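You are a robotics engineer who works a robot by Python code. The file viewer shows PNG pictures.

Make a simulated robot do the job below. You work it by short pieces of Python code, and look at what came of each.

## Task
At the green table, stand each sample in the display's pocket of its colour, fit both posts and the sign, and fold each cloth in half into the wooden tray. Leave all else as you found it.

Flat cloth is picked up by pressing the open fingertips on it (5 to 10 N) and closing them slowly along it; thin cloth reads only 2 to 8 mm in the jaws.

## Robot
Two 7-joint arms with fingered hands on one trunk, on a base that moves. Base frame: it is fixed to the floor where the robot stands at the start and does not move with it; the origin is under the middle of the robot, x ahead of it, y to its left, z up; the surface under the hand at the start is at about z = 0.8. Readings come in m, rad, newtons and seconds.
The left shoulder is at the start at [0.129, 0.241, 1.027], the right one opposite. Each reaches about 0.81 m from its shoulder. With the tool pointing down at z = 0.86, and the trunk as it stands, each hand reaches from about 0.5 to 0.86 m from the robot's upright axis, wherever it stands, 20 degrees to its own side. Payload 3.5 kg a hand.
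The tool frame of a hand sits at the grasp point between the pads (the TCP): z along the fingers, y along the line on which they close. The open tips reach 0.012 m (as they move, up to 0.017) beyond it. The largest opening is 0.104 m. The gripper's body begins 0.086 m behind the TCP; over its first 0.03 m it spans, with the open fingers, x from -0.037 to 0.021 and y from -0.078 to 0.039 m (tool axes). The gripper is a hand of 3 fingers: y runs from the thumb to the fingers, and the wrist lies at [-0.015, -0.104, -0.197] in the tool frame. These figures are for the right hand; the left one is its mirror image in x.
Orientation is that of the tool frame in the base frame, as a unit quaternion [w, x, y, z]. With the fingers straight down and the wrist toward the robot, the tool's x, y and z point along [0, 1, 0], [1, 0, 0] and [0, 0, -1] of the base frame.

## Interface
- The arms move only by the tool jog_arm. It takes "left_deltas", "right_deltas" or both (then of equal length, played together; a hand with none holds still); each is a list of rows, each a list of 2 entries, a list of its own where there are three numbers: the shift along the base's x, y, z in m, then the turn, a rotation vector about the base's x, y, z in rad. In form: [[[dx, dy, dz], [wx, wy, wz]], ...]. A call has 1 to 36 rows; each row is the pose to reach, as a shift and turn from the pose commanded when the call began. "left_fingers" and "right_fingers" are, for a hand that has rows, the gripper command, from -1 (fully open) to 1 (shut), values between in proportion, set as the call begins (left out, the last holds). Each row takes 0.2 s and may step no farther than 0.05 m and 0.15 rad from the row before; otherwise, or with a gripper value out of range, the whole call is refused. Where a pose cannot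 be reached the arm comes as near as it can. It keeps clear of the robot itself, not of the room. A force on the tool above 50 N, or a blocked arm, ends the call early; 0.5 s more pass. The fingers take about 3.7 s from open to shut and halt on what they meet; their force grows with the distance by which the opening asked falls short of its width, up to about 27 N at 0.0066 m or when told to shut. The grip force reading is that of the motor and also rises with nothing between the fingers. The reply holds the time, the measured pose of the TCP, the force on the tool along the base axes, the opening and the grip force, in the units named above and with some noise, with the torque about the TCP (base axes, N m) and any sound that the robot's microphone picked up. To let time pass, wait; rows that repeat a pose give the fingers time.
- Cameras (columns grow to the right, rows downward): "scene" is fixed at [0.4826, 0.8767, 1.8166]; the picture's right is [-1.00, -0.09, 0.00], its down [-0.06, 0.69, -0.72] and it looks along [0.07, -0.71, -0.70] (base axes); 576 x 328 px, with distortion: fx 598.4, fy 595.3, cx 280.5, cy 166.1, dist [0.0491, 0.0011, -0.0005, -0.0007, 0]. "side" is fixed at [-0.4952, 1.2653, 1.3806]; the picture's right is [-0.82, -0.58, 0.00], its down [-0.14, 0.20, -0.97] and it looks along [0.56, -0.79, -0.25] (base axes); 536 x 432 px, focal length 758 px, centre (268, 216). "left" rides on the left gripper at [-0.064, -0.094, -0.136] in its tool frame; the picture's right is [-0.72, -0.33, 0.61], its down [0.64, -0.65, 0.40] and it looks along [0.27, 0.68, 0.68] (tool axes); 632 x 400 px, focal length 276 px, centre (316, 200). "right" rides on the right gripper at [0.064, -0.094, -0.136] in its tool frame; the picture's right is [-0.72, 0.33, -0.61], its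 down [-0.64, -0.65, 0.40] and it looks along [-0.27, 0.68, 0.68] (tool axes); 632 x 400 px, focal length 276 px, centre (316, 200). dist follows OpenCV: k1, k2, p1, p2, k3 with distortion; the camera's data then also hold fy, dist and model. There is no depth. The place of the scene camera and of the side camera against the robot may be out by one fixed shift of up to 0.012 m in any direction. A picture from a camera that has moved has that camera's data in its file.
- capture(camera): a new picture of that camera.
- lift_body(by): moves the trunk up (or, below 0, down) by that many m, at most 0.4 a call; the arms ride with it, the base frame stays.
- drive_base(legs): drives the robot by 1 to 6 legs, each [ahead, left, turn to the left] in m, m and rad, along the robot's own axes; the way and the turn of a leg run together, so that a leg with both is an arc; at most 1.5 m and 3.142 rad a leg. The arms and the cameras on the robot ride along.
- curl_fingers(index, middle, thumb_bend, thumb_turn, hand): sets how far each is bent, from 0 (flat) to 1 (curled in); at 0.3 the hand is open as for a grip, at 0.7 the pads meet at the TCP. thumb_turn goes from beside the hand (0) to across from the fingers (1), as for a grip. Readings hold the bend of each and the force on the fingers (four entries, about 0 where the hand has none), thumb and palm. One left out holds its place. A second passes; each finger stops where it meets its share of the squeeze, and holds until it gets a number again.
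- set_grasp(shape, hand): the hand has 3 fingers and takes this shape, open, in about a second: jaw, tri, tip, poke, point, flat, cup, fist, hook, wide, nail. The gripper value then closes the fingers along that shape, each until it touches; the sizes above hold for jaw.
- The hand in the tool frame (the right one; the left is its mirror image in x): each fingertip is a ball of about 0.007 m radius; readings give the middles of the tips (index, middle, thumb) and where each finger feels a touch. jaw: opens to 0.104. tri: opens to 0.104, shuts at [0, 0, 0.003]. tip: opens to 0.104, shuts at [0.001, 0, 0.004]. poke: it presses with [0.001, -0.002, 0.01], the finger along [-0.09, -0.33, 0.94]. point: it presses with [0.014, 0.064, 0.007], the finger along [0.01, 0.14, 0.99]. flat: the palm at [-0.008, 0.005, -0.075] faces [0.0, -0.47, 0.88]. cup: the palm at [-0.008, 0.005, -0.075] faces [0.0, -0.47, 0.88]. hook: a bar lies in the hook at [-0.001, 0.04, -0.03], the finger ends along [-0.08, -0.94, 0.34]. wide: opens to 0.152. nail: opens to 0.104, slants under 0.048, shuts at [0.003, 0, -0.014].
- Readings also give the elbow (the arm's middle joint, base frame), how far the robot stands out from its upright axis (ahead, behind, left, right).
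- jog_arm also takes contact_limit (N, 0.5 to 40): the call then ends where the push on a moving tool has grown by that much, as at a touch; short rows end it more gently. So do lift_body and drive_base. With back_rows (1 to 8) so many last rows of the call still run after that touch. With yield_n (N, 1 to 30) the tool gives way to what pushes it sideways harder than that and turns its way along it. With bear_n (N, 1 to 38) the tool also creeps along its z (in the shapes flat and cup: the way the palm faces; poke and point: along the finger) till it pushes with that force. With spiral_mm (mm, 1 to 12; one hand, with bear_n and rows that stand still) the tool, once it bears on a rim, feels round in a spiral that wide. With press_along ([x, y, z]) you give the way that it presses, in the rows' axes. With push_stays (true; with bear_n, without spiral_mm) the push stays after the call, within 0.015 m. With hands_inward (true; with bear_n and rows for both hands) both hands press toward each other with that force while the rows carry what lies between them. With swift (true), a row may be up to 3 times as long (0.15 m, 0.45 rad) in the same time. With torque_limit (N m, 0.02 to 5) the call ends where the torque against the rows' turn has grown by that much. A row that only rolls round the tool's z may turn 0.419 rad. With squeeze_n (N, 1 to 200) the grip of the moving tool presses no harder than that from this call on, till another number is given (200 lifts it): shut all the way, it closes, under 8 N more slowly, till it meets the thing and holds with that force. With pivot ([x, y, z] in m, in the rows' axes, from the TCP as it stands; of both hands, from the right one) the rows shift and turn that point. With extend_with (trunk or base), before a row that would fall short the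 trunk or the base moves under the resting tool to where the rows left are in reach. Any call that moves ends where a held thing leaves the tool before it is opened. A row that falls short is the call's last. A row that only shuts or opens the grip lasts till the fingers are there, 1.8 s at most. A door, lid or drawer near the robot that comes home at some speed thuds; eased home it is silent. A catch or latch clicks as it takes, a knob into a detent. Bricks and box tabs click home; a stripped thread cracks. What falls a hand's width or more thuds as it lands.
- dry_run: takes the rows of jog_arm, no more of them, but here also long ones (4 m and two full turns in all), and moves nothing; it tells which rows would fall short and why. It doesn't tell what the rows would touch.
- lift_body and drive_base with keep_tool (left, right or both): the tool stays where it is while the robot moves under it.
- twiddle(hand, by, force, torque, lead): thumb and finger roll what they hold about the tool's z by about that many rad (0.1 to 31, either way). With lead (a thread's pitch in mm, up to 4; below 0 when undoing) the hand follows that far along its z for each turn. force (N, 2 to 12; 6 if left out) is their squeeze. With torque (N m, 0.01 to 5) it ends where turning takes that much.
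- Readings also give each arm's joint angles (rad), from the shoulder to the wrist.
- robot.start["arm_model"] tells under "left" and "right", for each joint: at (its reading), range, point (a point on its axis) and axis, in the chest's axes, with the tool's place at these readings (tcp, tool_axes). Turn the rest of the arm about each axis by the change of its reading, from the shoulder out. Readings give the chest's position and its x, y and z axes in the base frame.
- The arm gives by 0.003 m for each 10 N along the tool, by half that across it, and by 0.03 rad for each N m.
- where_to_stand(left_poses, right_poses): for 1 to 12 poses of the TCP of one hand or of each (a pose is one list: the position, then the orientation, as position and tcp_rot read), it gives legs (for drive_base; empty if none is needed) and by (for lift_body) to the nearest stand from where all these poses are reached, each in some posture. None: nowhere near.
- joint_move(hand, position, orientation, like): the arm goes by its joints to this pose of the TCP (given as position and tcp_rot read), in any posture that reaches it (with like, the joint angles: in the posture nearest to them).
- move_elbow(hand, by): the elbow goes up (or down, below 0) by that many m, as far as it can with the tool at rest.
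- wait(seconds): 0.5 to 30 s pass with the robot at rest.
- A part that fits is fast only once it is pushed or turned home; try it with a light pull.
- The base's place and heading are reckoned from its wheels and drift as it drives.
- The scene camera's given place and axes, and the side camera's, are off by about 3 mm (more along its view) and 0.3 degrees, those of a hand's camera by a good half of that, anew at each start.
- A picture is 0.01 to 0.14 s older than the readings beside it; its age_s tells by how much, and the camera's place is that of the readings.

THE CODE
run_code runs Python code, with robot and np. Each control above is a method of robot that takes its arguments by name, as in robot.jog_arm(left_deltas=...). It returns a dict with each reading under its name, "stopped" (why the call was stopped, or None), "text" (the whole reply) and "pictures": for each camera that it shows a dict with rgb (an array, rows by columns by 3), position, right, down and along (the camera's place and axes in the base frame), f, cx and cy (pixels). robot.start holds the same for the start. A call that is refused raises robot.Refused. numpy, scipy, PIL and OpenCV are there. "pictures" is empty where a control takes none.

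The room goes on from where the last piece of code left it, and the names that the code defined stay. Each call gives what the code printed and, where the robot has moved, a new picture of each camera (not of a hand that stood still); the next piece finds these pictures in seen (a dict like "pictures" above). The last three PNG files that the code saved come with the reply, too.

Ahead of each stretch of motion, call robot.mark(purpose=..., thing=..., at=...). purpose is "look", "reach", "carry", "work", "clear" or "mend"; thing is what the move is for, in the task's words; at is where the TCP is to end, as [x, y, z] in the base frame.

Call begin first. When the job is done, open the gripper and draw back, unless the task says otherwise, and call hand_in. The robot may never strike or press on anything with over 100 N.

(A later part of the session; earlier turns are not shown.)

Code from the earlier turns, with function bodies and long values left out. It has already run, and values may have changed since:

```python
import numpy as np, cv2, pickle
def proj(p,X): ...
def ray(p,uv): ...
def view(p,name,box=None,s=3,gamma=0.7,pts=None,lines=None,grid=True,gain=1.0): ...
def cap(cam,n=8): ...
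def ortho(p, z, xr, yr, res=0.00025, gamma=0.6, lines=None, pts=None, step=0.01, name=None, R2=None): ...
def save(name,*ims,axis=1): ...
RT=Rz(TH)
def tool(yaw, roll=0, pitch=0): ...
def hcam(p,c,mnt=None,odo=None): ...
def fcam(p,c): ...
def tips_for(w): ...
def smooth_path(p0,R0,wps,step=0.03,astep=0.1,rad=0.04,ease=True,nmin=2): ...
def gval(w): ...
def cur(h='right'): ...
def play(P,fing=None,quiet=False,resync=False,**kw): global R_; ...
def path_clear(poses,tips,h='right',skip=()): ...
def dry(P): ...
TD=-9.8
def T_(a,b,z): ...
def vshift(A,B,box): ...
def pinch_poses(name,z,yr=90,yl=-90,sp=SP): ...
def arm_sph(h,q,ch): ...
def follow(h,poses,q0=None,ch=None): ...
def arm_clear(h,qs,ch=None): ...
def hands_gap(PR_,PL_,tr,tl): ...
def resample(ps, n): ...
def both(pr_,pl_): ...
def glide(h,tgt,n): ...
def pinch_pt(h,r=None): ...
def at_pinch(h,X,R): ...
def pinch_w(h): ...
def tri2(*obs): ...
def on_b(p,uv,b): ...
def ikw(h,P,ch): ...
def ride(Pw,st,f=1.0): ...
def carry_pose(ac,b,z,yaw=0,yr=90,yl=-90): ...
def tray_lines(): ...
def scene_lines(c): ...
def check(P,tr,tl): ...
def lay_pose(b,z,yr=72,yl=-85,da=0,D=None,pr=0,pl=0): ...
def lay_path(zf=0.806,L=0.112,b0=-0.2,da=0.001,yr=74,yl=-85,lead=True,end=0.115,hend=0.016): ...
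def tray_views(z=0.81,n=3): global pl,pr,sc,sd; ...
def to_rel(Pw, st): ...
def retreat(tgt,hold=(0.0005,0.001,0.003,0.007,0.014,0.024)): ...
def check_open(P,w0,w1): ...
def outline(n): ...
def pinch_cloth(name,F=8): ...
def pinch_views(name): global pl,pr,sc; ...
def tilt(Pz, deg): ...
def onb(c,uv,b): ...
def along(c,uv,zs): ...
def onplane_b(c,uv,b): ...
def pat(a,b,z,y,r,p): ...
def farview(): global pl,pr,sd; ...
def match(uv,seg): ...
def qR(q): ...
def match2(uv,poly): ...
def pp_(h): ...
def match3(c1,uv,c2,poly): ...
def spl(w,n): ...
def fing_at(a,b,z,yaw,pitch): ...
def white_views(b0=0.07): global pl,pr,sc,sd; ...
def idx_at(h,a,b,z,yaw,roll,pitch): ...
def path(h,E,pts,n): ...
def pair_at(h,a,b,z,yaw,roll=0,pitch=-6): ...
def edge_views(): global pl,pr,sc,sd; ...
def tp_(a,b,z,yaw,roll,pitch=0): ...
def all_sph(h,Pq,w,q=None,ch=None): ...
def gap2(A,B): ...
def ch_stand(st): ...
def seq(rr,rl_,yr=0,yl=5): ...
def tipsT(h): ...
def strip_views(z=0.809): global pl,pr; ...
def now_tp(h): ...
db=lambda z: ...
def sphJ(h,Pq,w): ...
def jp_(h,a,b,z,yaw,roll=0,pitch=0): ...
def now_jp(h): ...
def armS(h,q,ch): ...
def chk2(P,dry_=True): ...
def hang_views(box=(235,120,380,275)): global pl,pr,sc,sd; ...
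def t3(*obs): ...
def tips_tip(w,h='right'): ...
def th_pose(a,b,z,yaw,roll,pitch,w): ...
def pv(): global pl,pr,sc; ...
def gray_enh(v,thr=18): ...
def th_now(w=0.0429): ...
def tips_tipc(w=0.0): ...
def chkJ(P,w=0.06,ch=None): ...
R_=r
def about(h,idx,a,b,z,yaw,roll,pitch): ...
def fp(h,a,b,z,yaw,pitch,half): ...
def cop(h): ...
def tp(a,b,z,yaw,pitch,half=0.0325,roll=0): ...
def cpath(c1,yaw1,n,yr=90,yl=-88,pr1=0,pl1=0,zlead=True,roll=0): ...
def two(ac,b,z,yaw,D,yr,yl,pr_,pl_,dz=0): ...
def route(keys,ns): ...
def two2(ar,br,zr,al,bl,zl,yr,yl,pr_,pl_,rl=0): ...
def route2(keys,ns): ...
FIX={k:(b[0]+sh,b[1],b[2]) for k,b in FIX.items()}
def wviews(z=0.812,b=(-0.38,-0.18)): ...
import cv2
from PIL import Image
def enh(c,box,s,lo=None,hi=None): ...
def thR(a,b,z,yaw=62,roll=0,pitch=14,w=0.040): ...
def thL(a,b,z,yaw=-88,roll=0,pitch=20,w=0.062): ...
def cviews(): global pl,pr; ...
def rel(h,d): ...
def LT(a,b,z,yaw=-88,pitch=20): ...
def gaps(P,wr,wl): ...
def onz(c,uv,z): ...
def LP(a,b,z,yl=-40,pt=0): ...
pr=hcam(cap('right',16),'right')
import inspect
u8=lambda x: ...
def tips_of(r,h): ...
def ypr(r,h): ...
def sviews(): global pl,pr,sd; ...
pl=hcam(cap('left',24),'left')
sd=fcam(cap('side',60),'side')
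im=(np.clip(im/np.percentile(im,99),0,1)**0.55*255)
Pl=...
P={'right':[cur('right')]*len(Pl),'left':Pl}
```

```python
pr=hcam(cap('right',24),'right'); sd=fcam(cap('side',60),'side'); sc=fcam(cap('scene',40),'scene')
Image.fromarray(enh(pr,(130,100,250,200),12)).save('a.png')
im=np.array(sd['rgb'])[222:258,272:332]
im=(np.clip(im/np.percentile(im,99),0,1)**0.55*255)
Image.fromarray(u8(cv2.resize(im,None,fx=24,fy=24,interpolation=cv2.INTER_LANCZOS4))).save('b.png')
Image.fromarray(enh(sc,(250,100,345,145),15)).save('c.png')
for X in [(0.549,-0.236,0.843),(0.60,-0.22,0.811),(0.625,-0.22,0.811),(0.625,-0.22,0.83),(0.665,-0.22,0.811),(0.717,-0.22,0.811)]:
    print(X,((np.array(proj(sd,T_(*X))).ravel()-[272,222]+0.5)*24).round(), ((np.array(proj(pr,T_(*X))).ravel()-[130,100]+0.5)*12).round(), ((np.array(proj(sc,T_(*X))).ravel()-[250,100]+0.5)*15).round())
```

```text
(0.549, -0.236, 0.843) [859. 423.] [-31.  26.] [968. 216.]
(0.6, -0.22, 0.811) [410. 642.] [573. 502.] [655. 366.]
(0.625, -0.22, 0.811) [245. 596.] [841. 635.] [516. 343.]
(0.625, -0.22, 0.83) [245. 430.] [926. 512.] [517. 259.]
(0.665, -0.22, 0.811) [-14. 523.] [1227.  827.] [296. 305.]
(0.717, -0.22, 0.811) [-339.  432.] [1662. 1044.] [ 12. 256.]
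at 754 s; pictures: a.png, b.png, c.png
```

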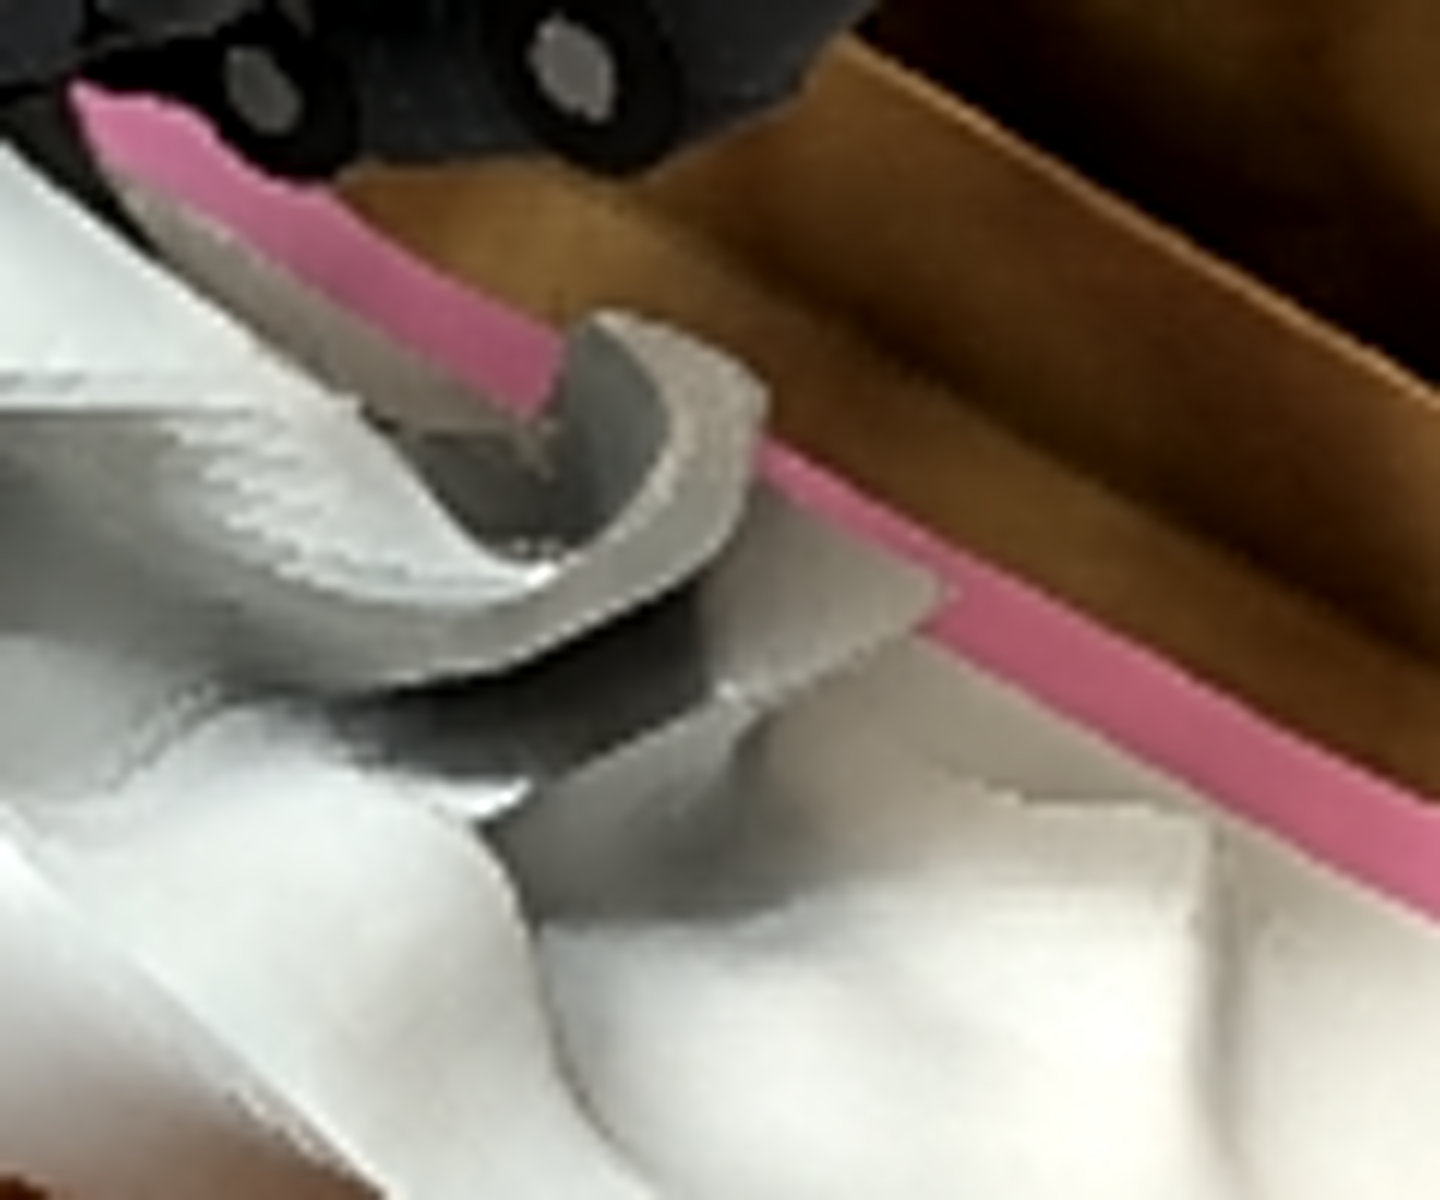

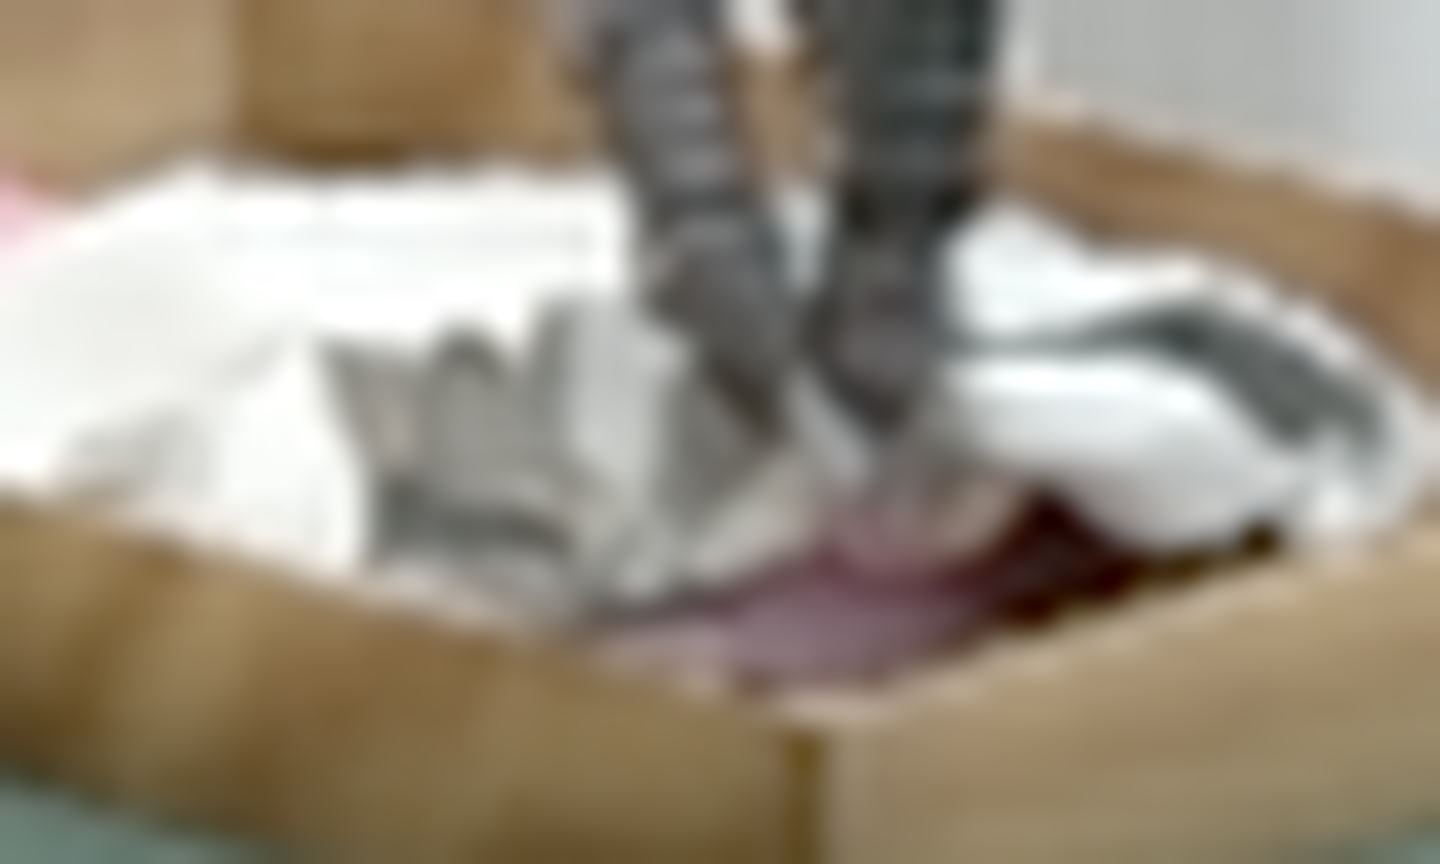

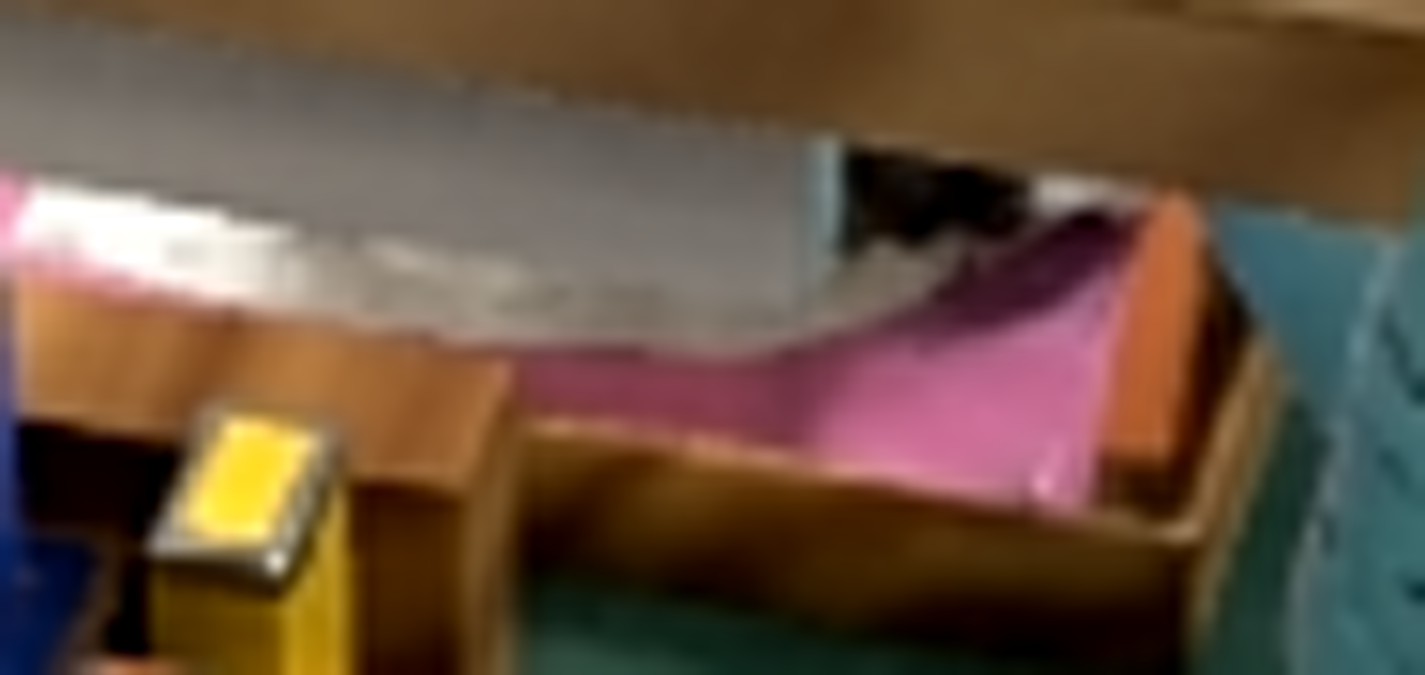

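```python
pl=hcam(cap('left',16),'left')
save('a.png',view(pr,None,(170,170,320,290),s=8,gamma=0.5))
save('b.png',view(pl,None,(230,95,380,205),s=8,gamma=0.5))
print(np.array(pl['position'])@RT, np.array(pr['position'])@RT)
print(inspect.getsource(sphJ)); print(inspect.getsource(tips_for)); print(FIX if len(str(FIX))<3000 else type(FIX))
```

```text
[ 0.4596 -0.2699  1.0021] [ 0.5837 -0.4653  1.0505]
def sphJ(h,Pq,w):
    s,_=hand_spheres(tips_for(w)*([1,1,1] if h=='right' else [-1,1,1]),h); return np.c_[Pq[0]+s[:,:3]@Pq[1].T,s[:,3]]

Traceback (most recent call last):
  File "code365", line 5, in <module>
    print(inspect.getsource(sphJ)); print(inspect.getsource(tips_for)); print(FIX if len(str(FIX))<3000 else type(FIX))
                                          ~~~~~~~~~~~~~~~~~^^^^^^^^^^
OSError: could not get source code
at 754 s; pictures: a.png, b.png
```

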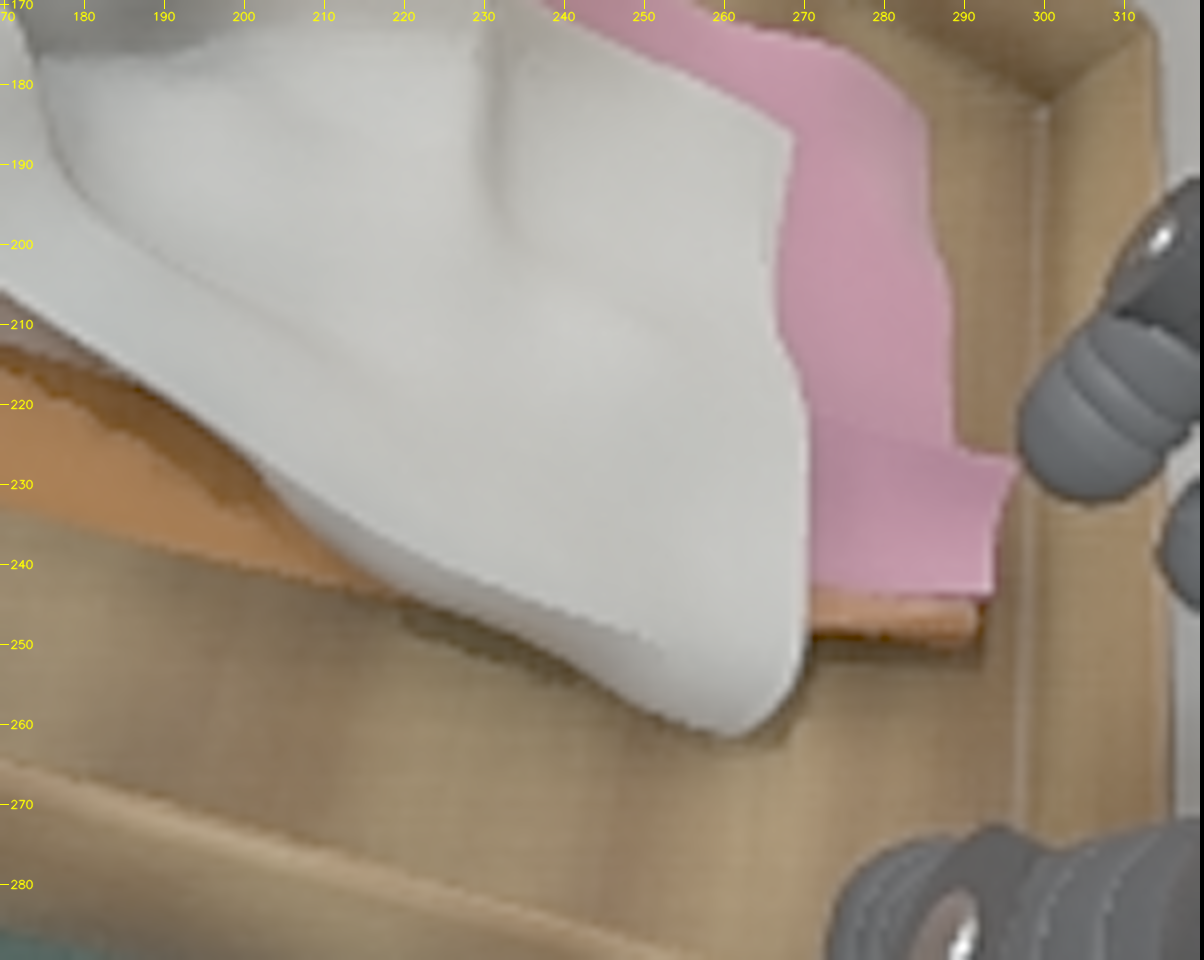

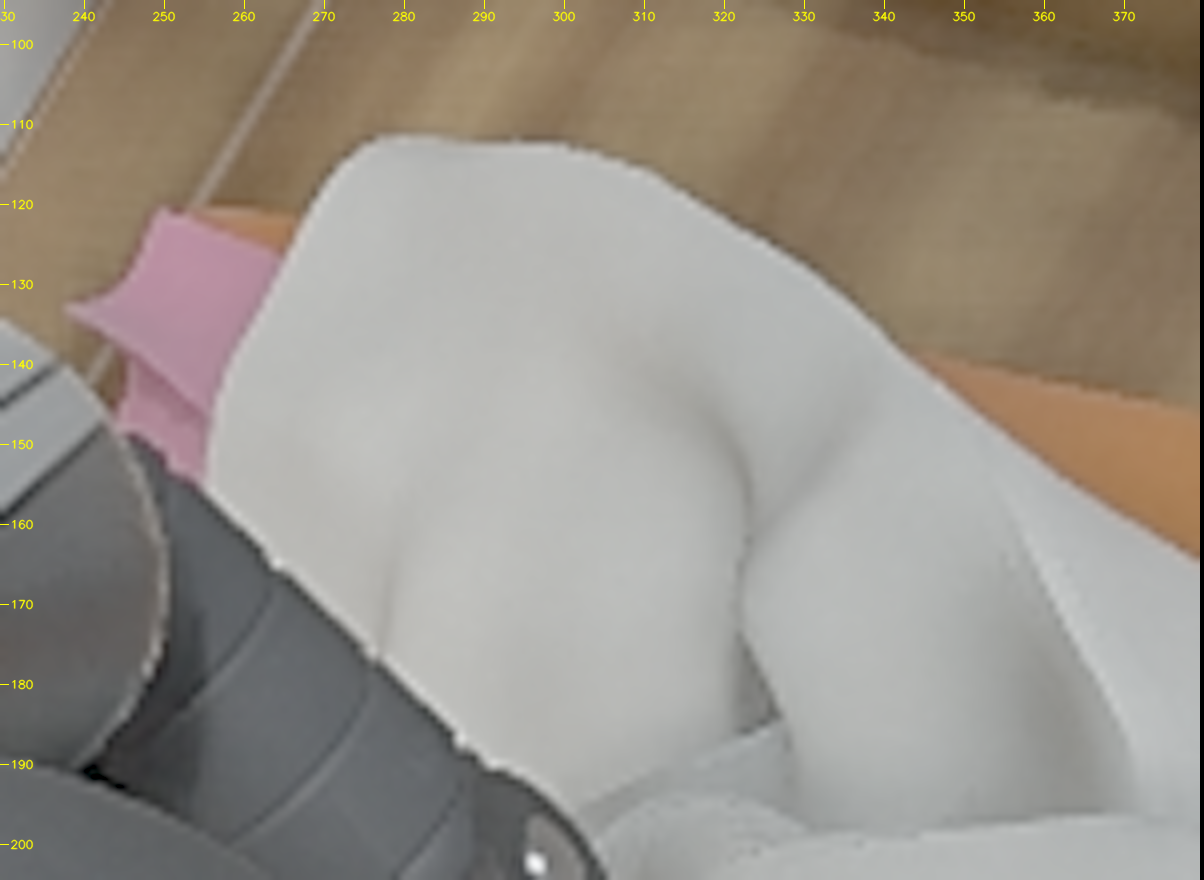

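```python
def curve_match(c1,pts1,c2,poly2):
    P2=np.array(poly2,float); s=np.r_[0,np.cumsum(np.linalg.norm(np.diff(P2,axis=0),axis=1))]
    ss=np.linspace(0,s[-1],150); Q=np.c_[np.interp(ss,s,P2[:,0]),np.interp(ss,s,P2[:,1])]
    for p in pts1:
        o1,d1=ray(c1,p); best=None
        for q in Q:
            o2,d2=ray(c2,q); n=np.cross(d1,d2); dist=abs((o2-o1)@n)/np.linalg.norm(n)
            if best is None or dist<best[0]:
                t=np.linalg.lstsq(np.c_[d1,-d2],o2-o1,rcond=None)[0]; best=(dist,o1+d1*t[0],q)
        print(p,best[2].round(1),(best[1]@RT).round(4),round(best[0]*1000,1))
curve_match(pr,[(269,215),(270.5,225),(270.5,235),(270.5,245),(269,254),(266,259),(262,261)],pl,[(256,160),(255.5,152),(257,143),(261,133),(266,123),(271,115),(277,111.5),(285,112)])
print('crest'); curve_match(pr,[(250,249),(235,243),(220,237),(203,228),(187,217),(170,206)],pl,[(277,111.5),(290,112),(300,112.5),(311,116),(320,122),(331,129),(343,139),(360,153)])
print('pink',t3((pr,(296.5,227.5)),(pl,(237.5,133))),t3((pr,(293.5,244)),(pl,(250,120.5))))
for uv in[(272,249),(290,250),(215,242),(170,232)]: print('orange',onz(pr,uv,0.808))
```

```text
(269, 215) [255.5 151.9] [ 0.7177 -0.2709  0.8194] 1.2
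(270.5, 225) [258.9 138.3] [ 0.7191 -0.2861  0.8223] 0.0
(270.5, 235) [264.5 126. ] [ 0.719  -0.3007  0.8245] 0.1
(270.5, 245) [269.7 117.1] [ 0.7207 -0.3121  0.8233] 0.0
(269, 254) [275.5 112.4] [ 0.7225 -0.3205  0.8189] 0.0
(266, 259) [280.3 111.7] [ 0.7222 -0.3245  0.8141] 0.1
(262, 261) [284.6 112. ] [ 0.7191 -0.3267  0.8114] 0.2
crest
(250, 249) [288.6 111.9] [ 0.6975 -0.3248  0.823 ] 0.2
(235, 243) [297.6 112.4] [ 0.679  -0.3264  0.827 ] 0.2
(220, 237) [307.6 114.9] [ 0.6628 -0.3267  0.8287] 0.2
(203, 228) [317.6 120.4] [ 0.6454 -0.3245  0.8302] 0.2
(187, 217) [326.3 126. ] [ 0.629  -0.3216  0.8334] 0.2
(170, 206) [336.1 133.3] [ 0.6132 -0.3182  0.8351] 0.1
pink (array([ 0.7517, -0.2794,  0.8284]), [[-0.0, 0.0], [-0.1, 0.0]]) (array([ 0.7518, -0.2995,  0.8228]), [[-0.1, 0.1], [-0.1, 0.0]])
orange [ 0.7324 -0.3061  0.808 ]
orange [ 0.7578 -0.2988  0.808 ]
orange [ 0.6664 -0.3209  0.808 ]
orange [ 0.6246 -0.3258  0.808 ]
at 754 s; pictures: none, as the robot has not moved
```

```python
def RTh(a,b,z,yaw,roll,pitch,w):
    g=np.array(tips_for(w))[2]; R=tool(TD+yaw,roll,pitch); return (T_(a,b,z)-R@g,R)
print(tips_for(0.062))
Lq=[jp_('left',0.58,-0.245,0.86,-20,0,-8),jp_('left',0.625,-0.255,0.885,-20,0,-8),jp_('left',0.62,-0.245,0.826,-35,0,0)]
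for yaw in(55,70,80):
  for roll in(-12,0,12):
    for pitch,w in((20,0.062),(14,0.085)):
        Pr=[RTh(0.703,-0.319,0.8135,yaw,roll,pitch,w),RTh(0.731,-0.324,0.8135,yaw,roll,pitch,w),RTh(0.731,-0.324,0.8135,yaw,roll,pitch,w)]
        qr=follow('right',Pr)
        print(yaw,roll,pitch,w,'ik',round(max(e for q,e in qr),4),qr[-1][0].round(2),path_clear(Pr,tips_for(w),skip=('table',))[0],gaps({'right':Pr,'left':Lq},w,0.03)[:2])
```

```text
[[ 0.006   0.038   0.004 ]
 [-0.011   0.038   0.005 ]
 [ 0.     -0.0385  0.004 ]]
55 -12 20 0.062 ik 0.0001 [ 1.42  0.53 -0.78  1.07  1.59 -1.01 -0.52] (-25.0, 'wall', 'middle0') ([84, 69, 82], (11, 'wall', 1))
55 -12 14 0.085 ik 0.0001 [ 1.52  0.44 -0.83  0.9   1.56 -1.09 -0.53] (-37.8, 'wall', 'middle0') ([68, 61, 80], (-6, 'wall', 1))
55 0 20 0.062 ik 0.0001 [ 1.39  0.59 -0.84  1.27  1.41 -0.91 -0.44] (-14.2, 'wall', 'middle1') ([65, 48, 66], (34, 'wall', 1))
55 0 14 0.085 ik 0.0001 [ 1.48  0.51 -0.89  1.15  1.38 -1.   -0.41] (-27.9, 'wall', 'middle1') ([50, 47, 61], (19, 'wall', 1))
55 12 20 0.062 ik 0.0 [ 1.37  0.64 -0.9   1.44  1.19 -0.83 -0.34] (-7.1, 'wall', 'middle1') ([43, 26, 44], (58, 'wall', 1))
55 12 14 0.085 ik 0.0 [ 1.46  0.56 -0.96  1.35  1.15 -0.93 -0.3 ] (-21.0, 'wall', 'middle1') ([39, 23, 43], (45, 'wall', 1))
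70 -12 20 0.062 ik 0.0001 [ 1.54  0.39 -0.76  0.69  1.76 -1.25 -0.93] (-11.6, 'wall', 'middle0') ([78, 61, 74], (-14, 'wall', 1))
70 -12 14 0.085 ik 0.0001 [ 1.66  0.28 -0.82  0.47  1.7  -1.31 -0.97] (-19.0, 'wall', 'middle0') ([80, 61, 79], (-25, 'wall', 1))
70 0 20 0.062 ik 0.0001 [ 1.44  0.5  -0.78  1.04  1.65 -1.1  -0.86] (-1.6, 'trayB', 'middle2') ([60, 41, 59], (13, 'wall', 1))
70 0 14 0.085 ik 0.0 [ 1.52  0.43 -0.84  0.95  1.58 -1.15 -0.81] (-6.2, 'wall', 'middle0') ([59, 40, 59], (4, 'wall', 1))
70 12 20 0.062 ik 0.0001 [ 1.37  0.58 -0.81  1.28  1.52 -0.96 -0.83] (3.6, 'trayB', 'middle2') ([39, 21, 39], (40, 'wall', 1))
70 12 14 0.085 ik 0.0001 [ 1.45  0.53 -0.88  1.22  1.43 -1.02 -0.73] (-3.6, 'trayB', 'middle2') ([37, 18, 38], (33, 'wall', 1))
80 -12 20 0.062 ik 0.0051 [ 1.72  0.22 -0.78  0.2   1.81 -1.45 -1.28] (-24.9, 'wall', 'flange') ([68, 54, 63], (-24, 'wall', 1))
80 -12 14 0.085 ik 0.0127 [ 1.8   0.11 -0.84  0.13  1.75 -1.47 -1.3 ] (-33.2, 'wall', 'flange') ([70, 53, 68], (-23, 'wall', 1))
80 0 20 0.062 ik 0.0001 [ 1.51  0.42 -0.77  0.82  1.75 -1.27 -1.11] (8.8, 'wall', 'flange') ([53, 36, 50], (-2, 'wall', 1))
80 0 14 0.085 ik 0.0001 [ 1.58  0.36 -0.83  0.76  1.67 -1.29 -1.06] (3.7, 'wall', 'flange') ([51, 32, 51], (-7, 'wall', 1))
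80 12 20 0.062 ik 0.0001 [ 1.4   0.53 -0.77  1.13  1.66 -1.11 -1.09] (14.7, 'trayB', 'middle2') ([35, 18, 34], (26, 'wall', 1))
80 12 14 0.085 ik 0.0001 [ 1.47  0.49 -0.84  1.11  1.57 -1.13 -0.99] (9.7, 'trayB', 'middle2') ([30, 12, 30], (24, 'wall', 1))
at 754 s; pictures: none, as the robot has not moved
```

```python
ER=RTh(0.702,-0.3195,0.8170,79,12,20,0.062)
p0,R0=cur('right')
Pr=smooth_path(p0,R0,[(ER[0]+T_(-0.003,-0.004,0.040),ER[1],0.03),ER],step=0.02)
P={'right':Pr,'left':[cur('left')]*len(Pr)}; print(len(Pr))
print(gaps(P,0.062,0.005))
if chkJ(P,0.062):
    robot.mark(purpose='mend',thing='white cloth',at=ER[0].round(3).tolist())
    play({'right':Pr},{'right':gval(0.062)})
    print(tipsT('right').round(4))
    sviews()
    Image.fromarray(enh(pr,(60,60,400,400),3.6)).save('c.png')
    Image.fromarray(enh(pl,(220,60,460,300),5)).save('b.png')
```

```text
10
([110, 104, 95, 87, 80, 74, 69, 65, 65, 66], (57, 'wall', 8), (130, 'blockR', 0))
gap 59 ik 0.0001 0.0 [ 1.34  0.61 -0.77  1.35  1.62 -1.06 -0.94] [ 2.03  0.12 -1.63  1.61  1.3  -1.25  1.02] (57, 'wall', 8) (130, 'blockR', 0)
((23.8, 'trayR', 'thumb1'), 9) ((18.3, 'trayF', 'thumb2'), 0)
every row is in reach
right err mm [-0.3 -0.2 -0.5] deg [-0.29 -0.22 -0.07]
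t 756.5 stopped None
right p [0.6444, -0.407, 0.8331] F [0.0, 0.7, 0.6] M [-0.13, -0.02, -0.02] w 0.0636 gf 0.0 bend [0.46, 0.46, 0.45, 1.0] ff [0.0, 0.1, 0.1, 0.0, 0.0, 0.0]
right joints allow a turn about the tool's z of: [3.84, -1.047]
[[ 0.704  -0.2465  0.841 ]
 [ 0.721  -0.2499  0.8443]
 [ 0.7011 -0.321   0.8179]]
at 757 s; pictures: scene, right, side, a.png, c.png, b.png
```

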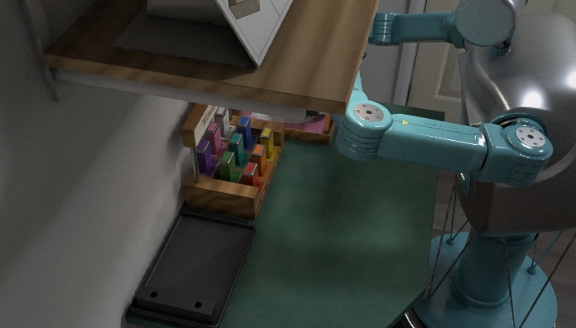

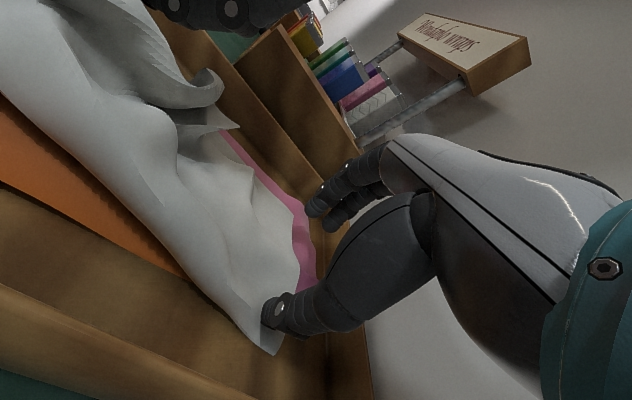

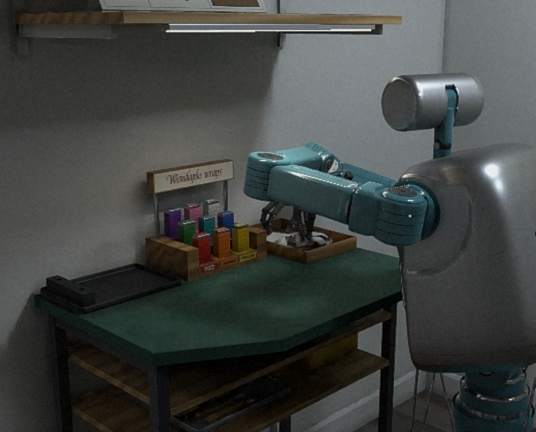

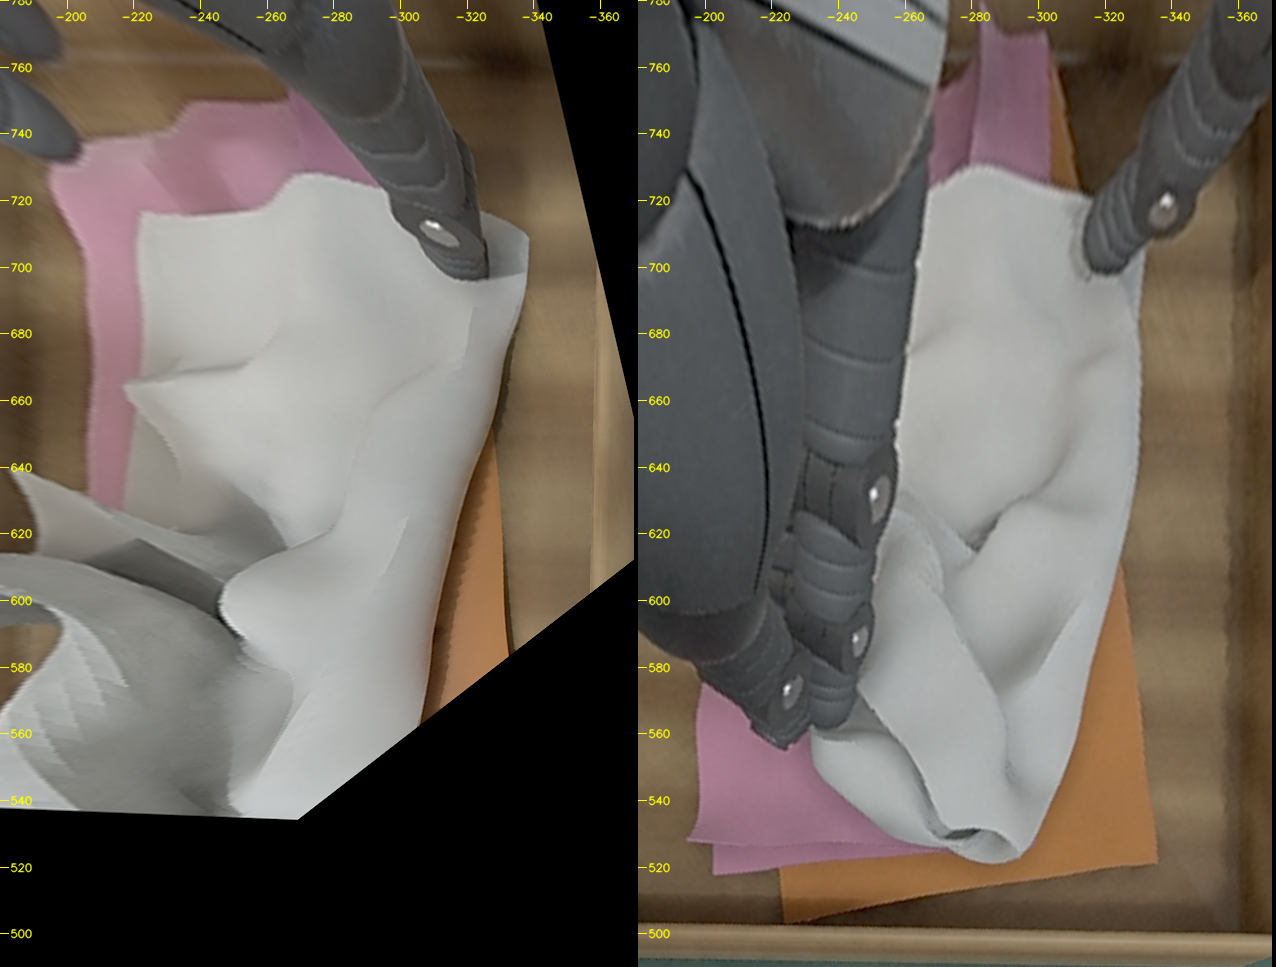

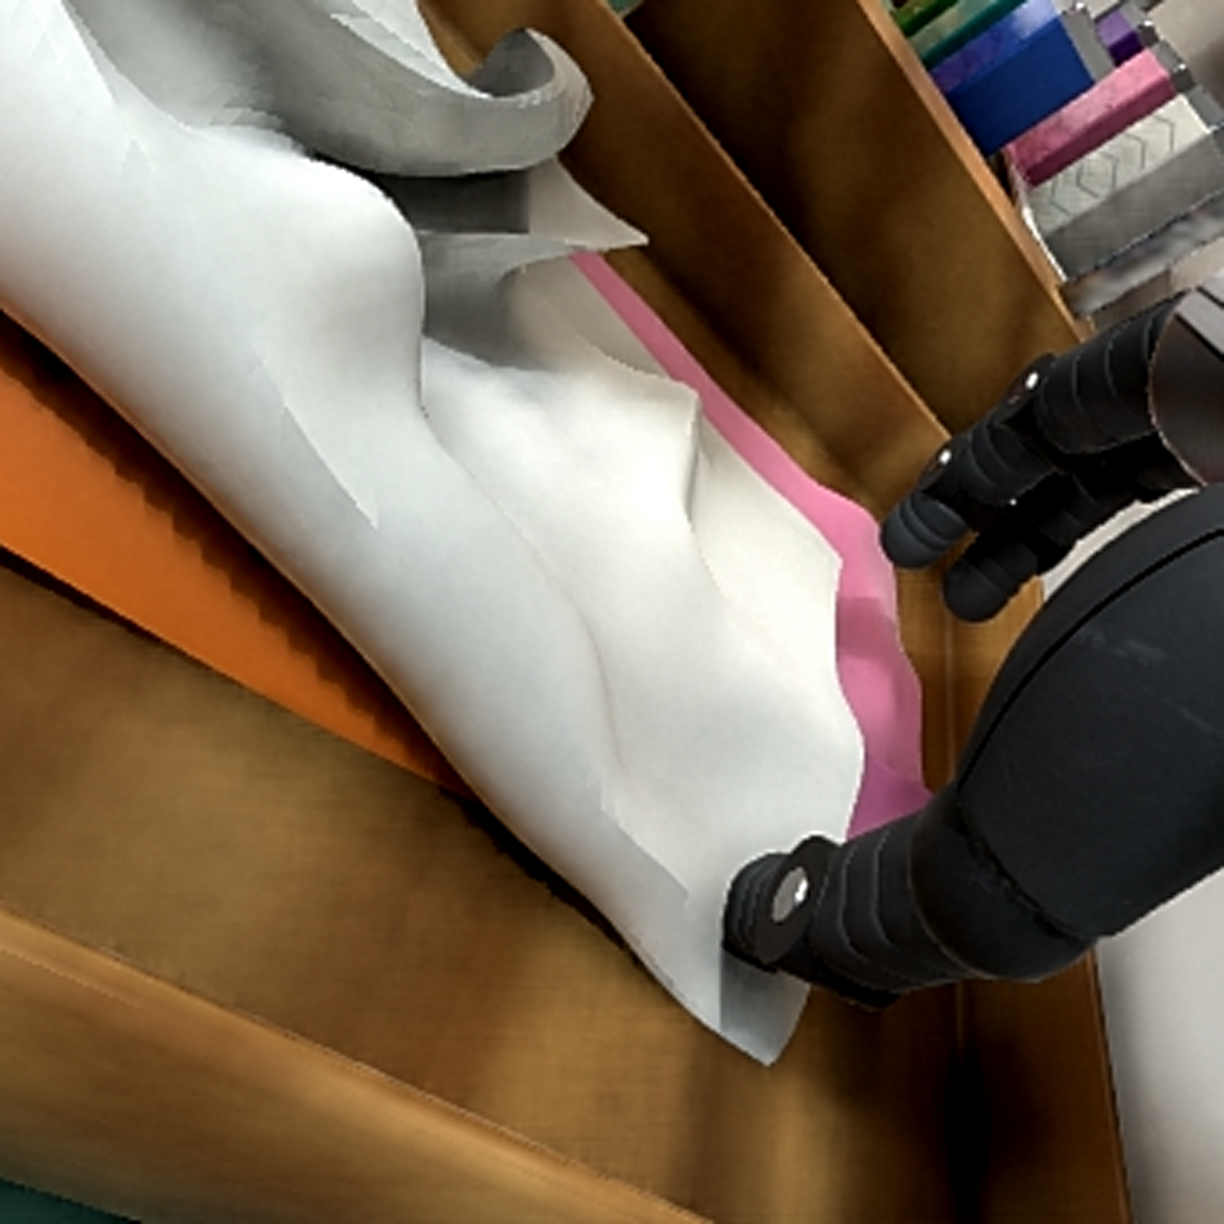

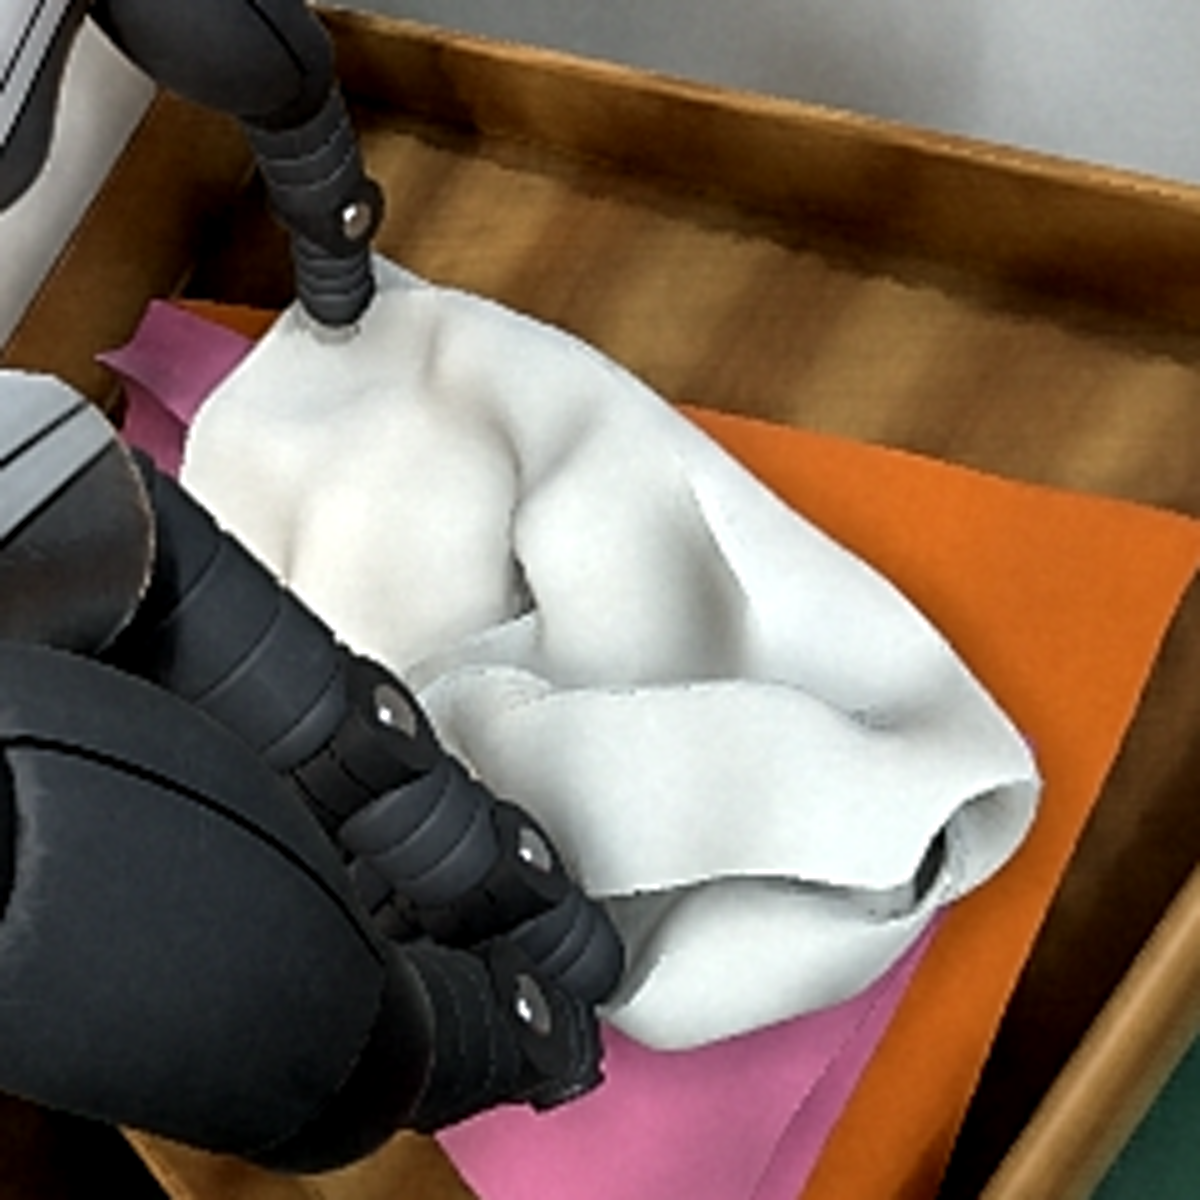

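```python
Pr=[RTh(0.702,-0.3195-0.003*u,0.8170-0.0042*u,79,12,20,0.062) for u in(0.35,0.7,1,1,1)]
robot.mark(purpose='mend',thing='white cloth',at=Pr[-1][0].round(3).tolist())
play({'right':Pr})
print(tipsT('right').round(4),R_.get('right_mean force'),R_['right_finger forces'])
```

```text
right err mm [-0.6 -0.4  0. ] deg [-0.4  -0.2  -0.08]
t 757.9 stopped None
right p [0.6436, -0.4102, 0.8294] F [0.7, 0.5, 2.1] M [-0.14, 0.06, 0.04] w 0.0603 gf 0.1 bend [0.46, 0.46, 0.49, 1.0] ff [0.0, 0.0, 0.0, 0.0, 0.0, 0.0]
right joints allow a turn about the tool's z of: [3.84, -1.047]
[[ 0.7038 -0.2498  0.8372]
 [ 0.7208 -0.2532  0.8405]
 [ 0.7014 -0.3242  0.8144]] [0.35, 0.72, 2.88] [0.0, 0.0, 0.0, 0.0, 0.0, 0.0]
at 758 s; pictures: scene, right, side
```

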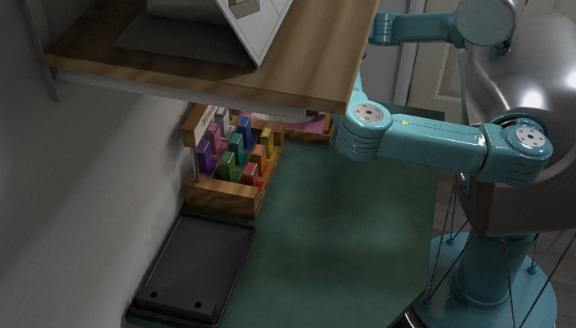

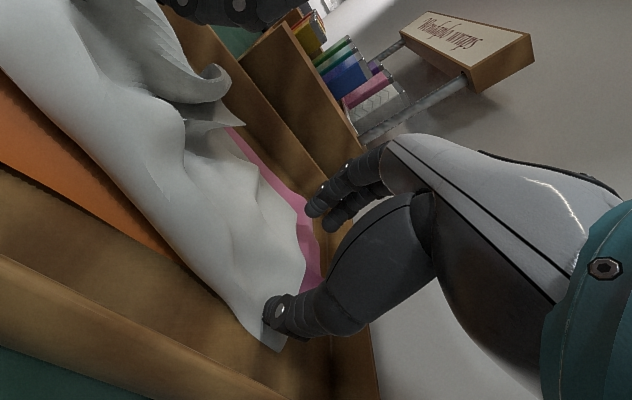

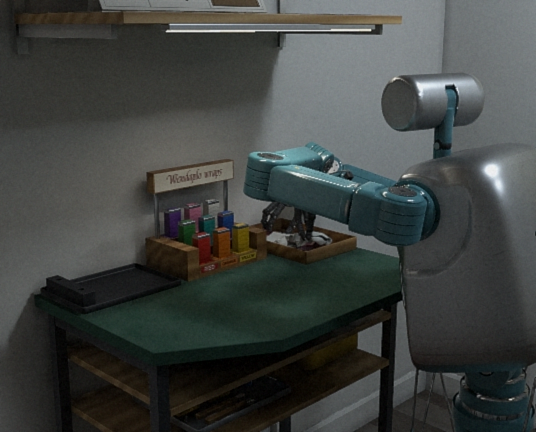

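```python
n=9; us=[(lambda x:x*x*(3-2*x))((i+1)/n) for i in range(n)]
Pr=[RTh(0.702+0.029*u,-0.3225-0.006*u,0.8131,79,12,20,0.062) for u in us]
Pl=[jp_('left',0.550+0.060*u,-0.2375-0.010*u,0.8495+0.036*u,-22,0,-8.5) for u in us]
P={'right':Pr,'left':Pl}
print(gaps(P,0.062,0.005)); print(path_clear(Pr,tips_for(0.062),skip=('table',)),path_clear(Pl,tips_for(0.005)*[-1,1,1],'left',skip=('table',)),dry(P))
if min(gaps(P,0.062,0.005)[0])>10 and 'every row' in dry(P):
    robot.mark(purpose='mend',thing='white cloth',at=Pr[-1][0].round(3).tolist())
    play(P)
    print(tipsT('left').round(4),tipsT('right').round(4))
    def sviews():
        global pr,pl,sd
        pr=hcam(cap('right',6),'right'); pl=hcam(cap('left',8),'left'); sd=fcam(cap('side',40),'side')
        save('a.png',*[ortho(c,0.812,(0.49,0.78),(-0.37,-0.18),res=0.0003,R2=RT,step=0.02) for c in(pr,pl)])
        im=np.array(sd['rgb'])[212:258,268:332]; im=(np.clip(im/np.percentile(im,99),0,1)**0.55*255)
        Image.fromarray(u8(cv2.resize(im,None,fx=22,fy=22,interpolation=cv2.INTER_LANCZOS4))).save('b.png')
        Image.fromarray(enh(pl,(230,110,500,380),4.5)).save('c.png')
    sviews()
```

```text
([67, 64, 61, 57, 53, 49, 46, 44, 43], (28, 'wall', 8), (123, 'sign', 8))
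((13.4, 'trayB', 'middle2'), 8) ((39.1, 'trayF', 'thumb2'), 0) every row is in reach
right err mm [-0.   0.   0.5] deg [-0.27 -0.23 -0.09]
left err mm [-0.1  0.1  1.2] deg [-0.17 -0.1   0.15]
t 760.2 stopped None
right p [0.6717, -0.4207, 0.8302] F [-0.9, 0.4, 2.5] M [-0.17, -0.01, -0.1] w 0.0633 gf 0.0 bend [0.46, 0.46, 0.45, 1.0] ff [0.0, 0.0, 0.0, 0.0, 0.0, 0.0]
left p [0.5573, -0.3552, 0.8896] F [0.0, 0.4, 0.5] M [-0.08, 0.05, -0.04] w 0.0 gf 20.4 bend [0.71, 0.71, 0.7, 1.0] ff [0.0, 0.0, 0.0, 0.0, 0.0, 0.0]
left joints allow a turn about the tool's z of: [1.047, -1.047] | right joints allow a turn about the tool's z of: [1.92, -0.698]
[[ 0.6068 -0.2534  0.8866]
 [ 0.615  -0.2405  0.8843]
 [ 0.604  -0.2442  0.8882]] [[ 0.7333 -0.2553  0.8381]
 [ 0.7503 -0.2587  0.8414]
 [ 0.7309 -0.3305  0.8145]]
at 760 s; pictures: scene, right, left, side, a.png, b.png, c.png
```

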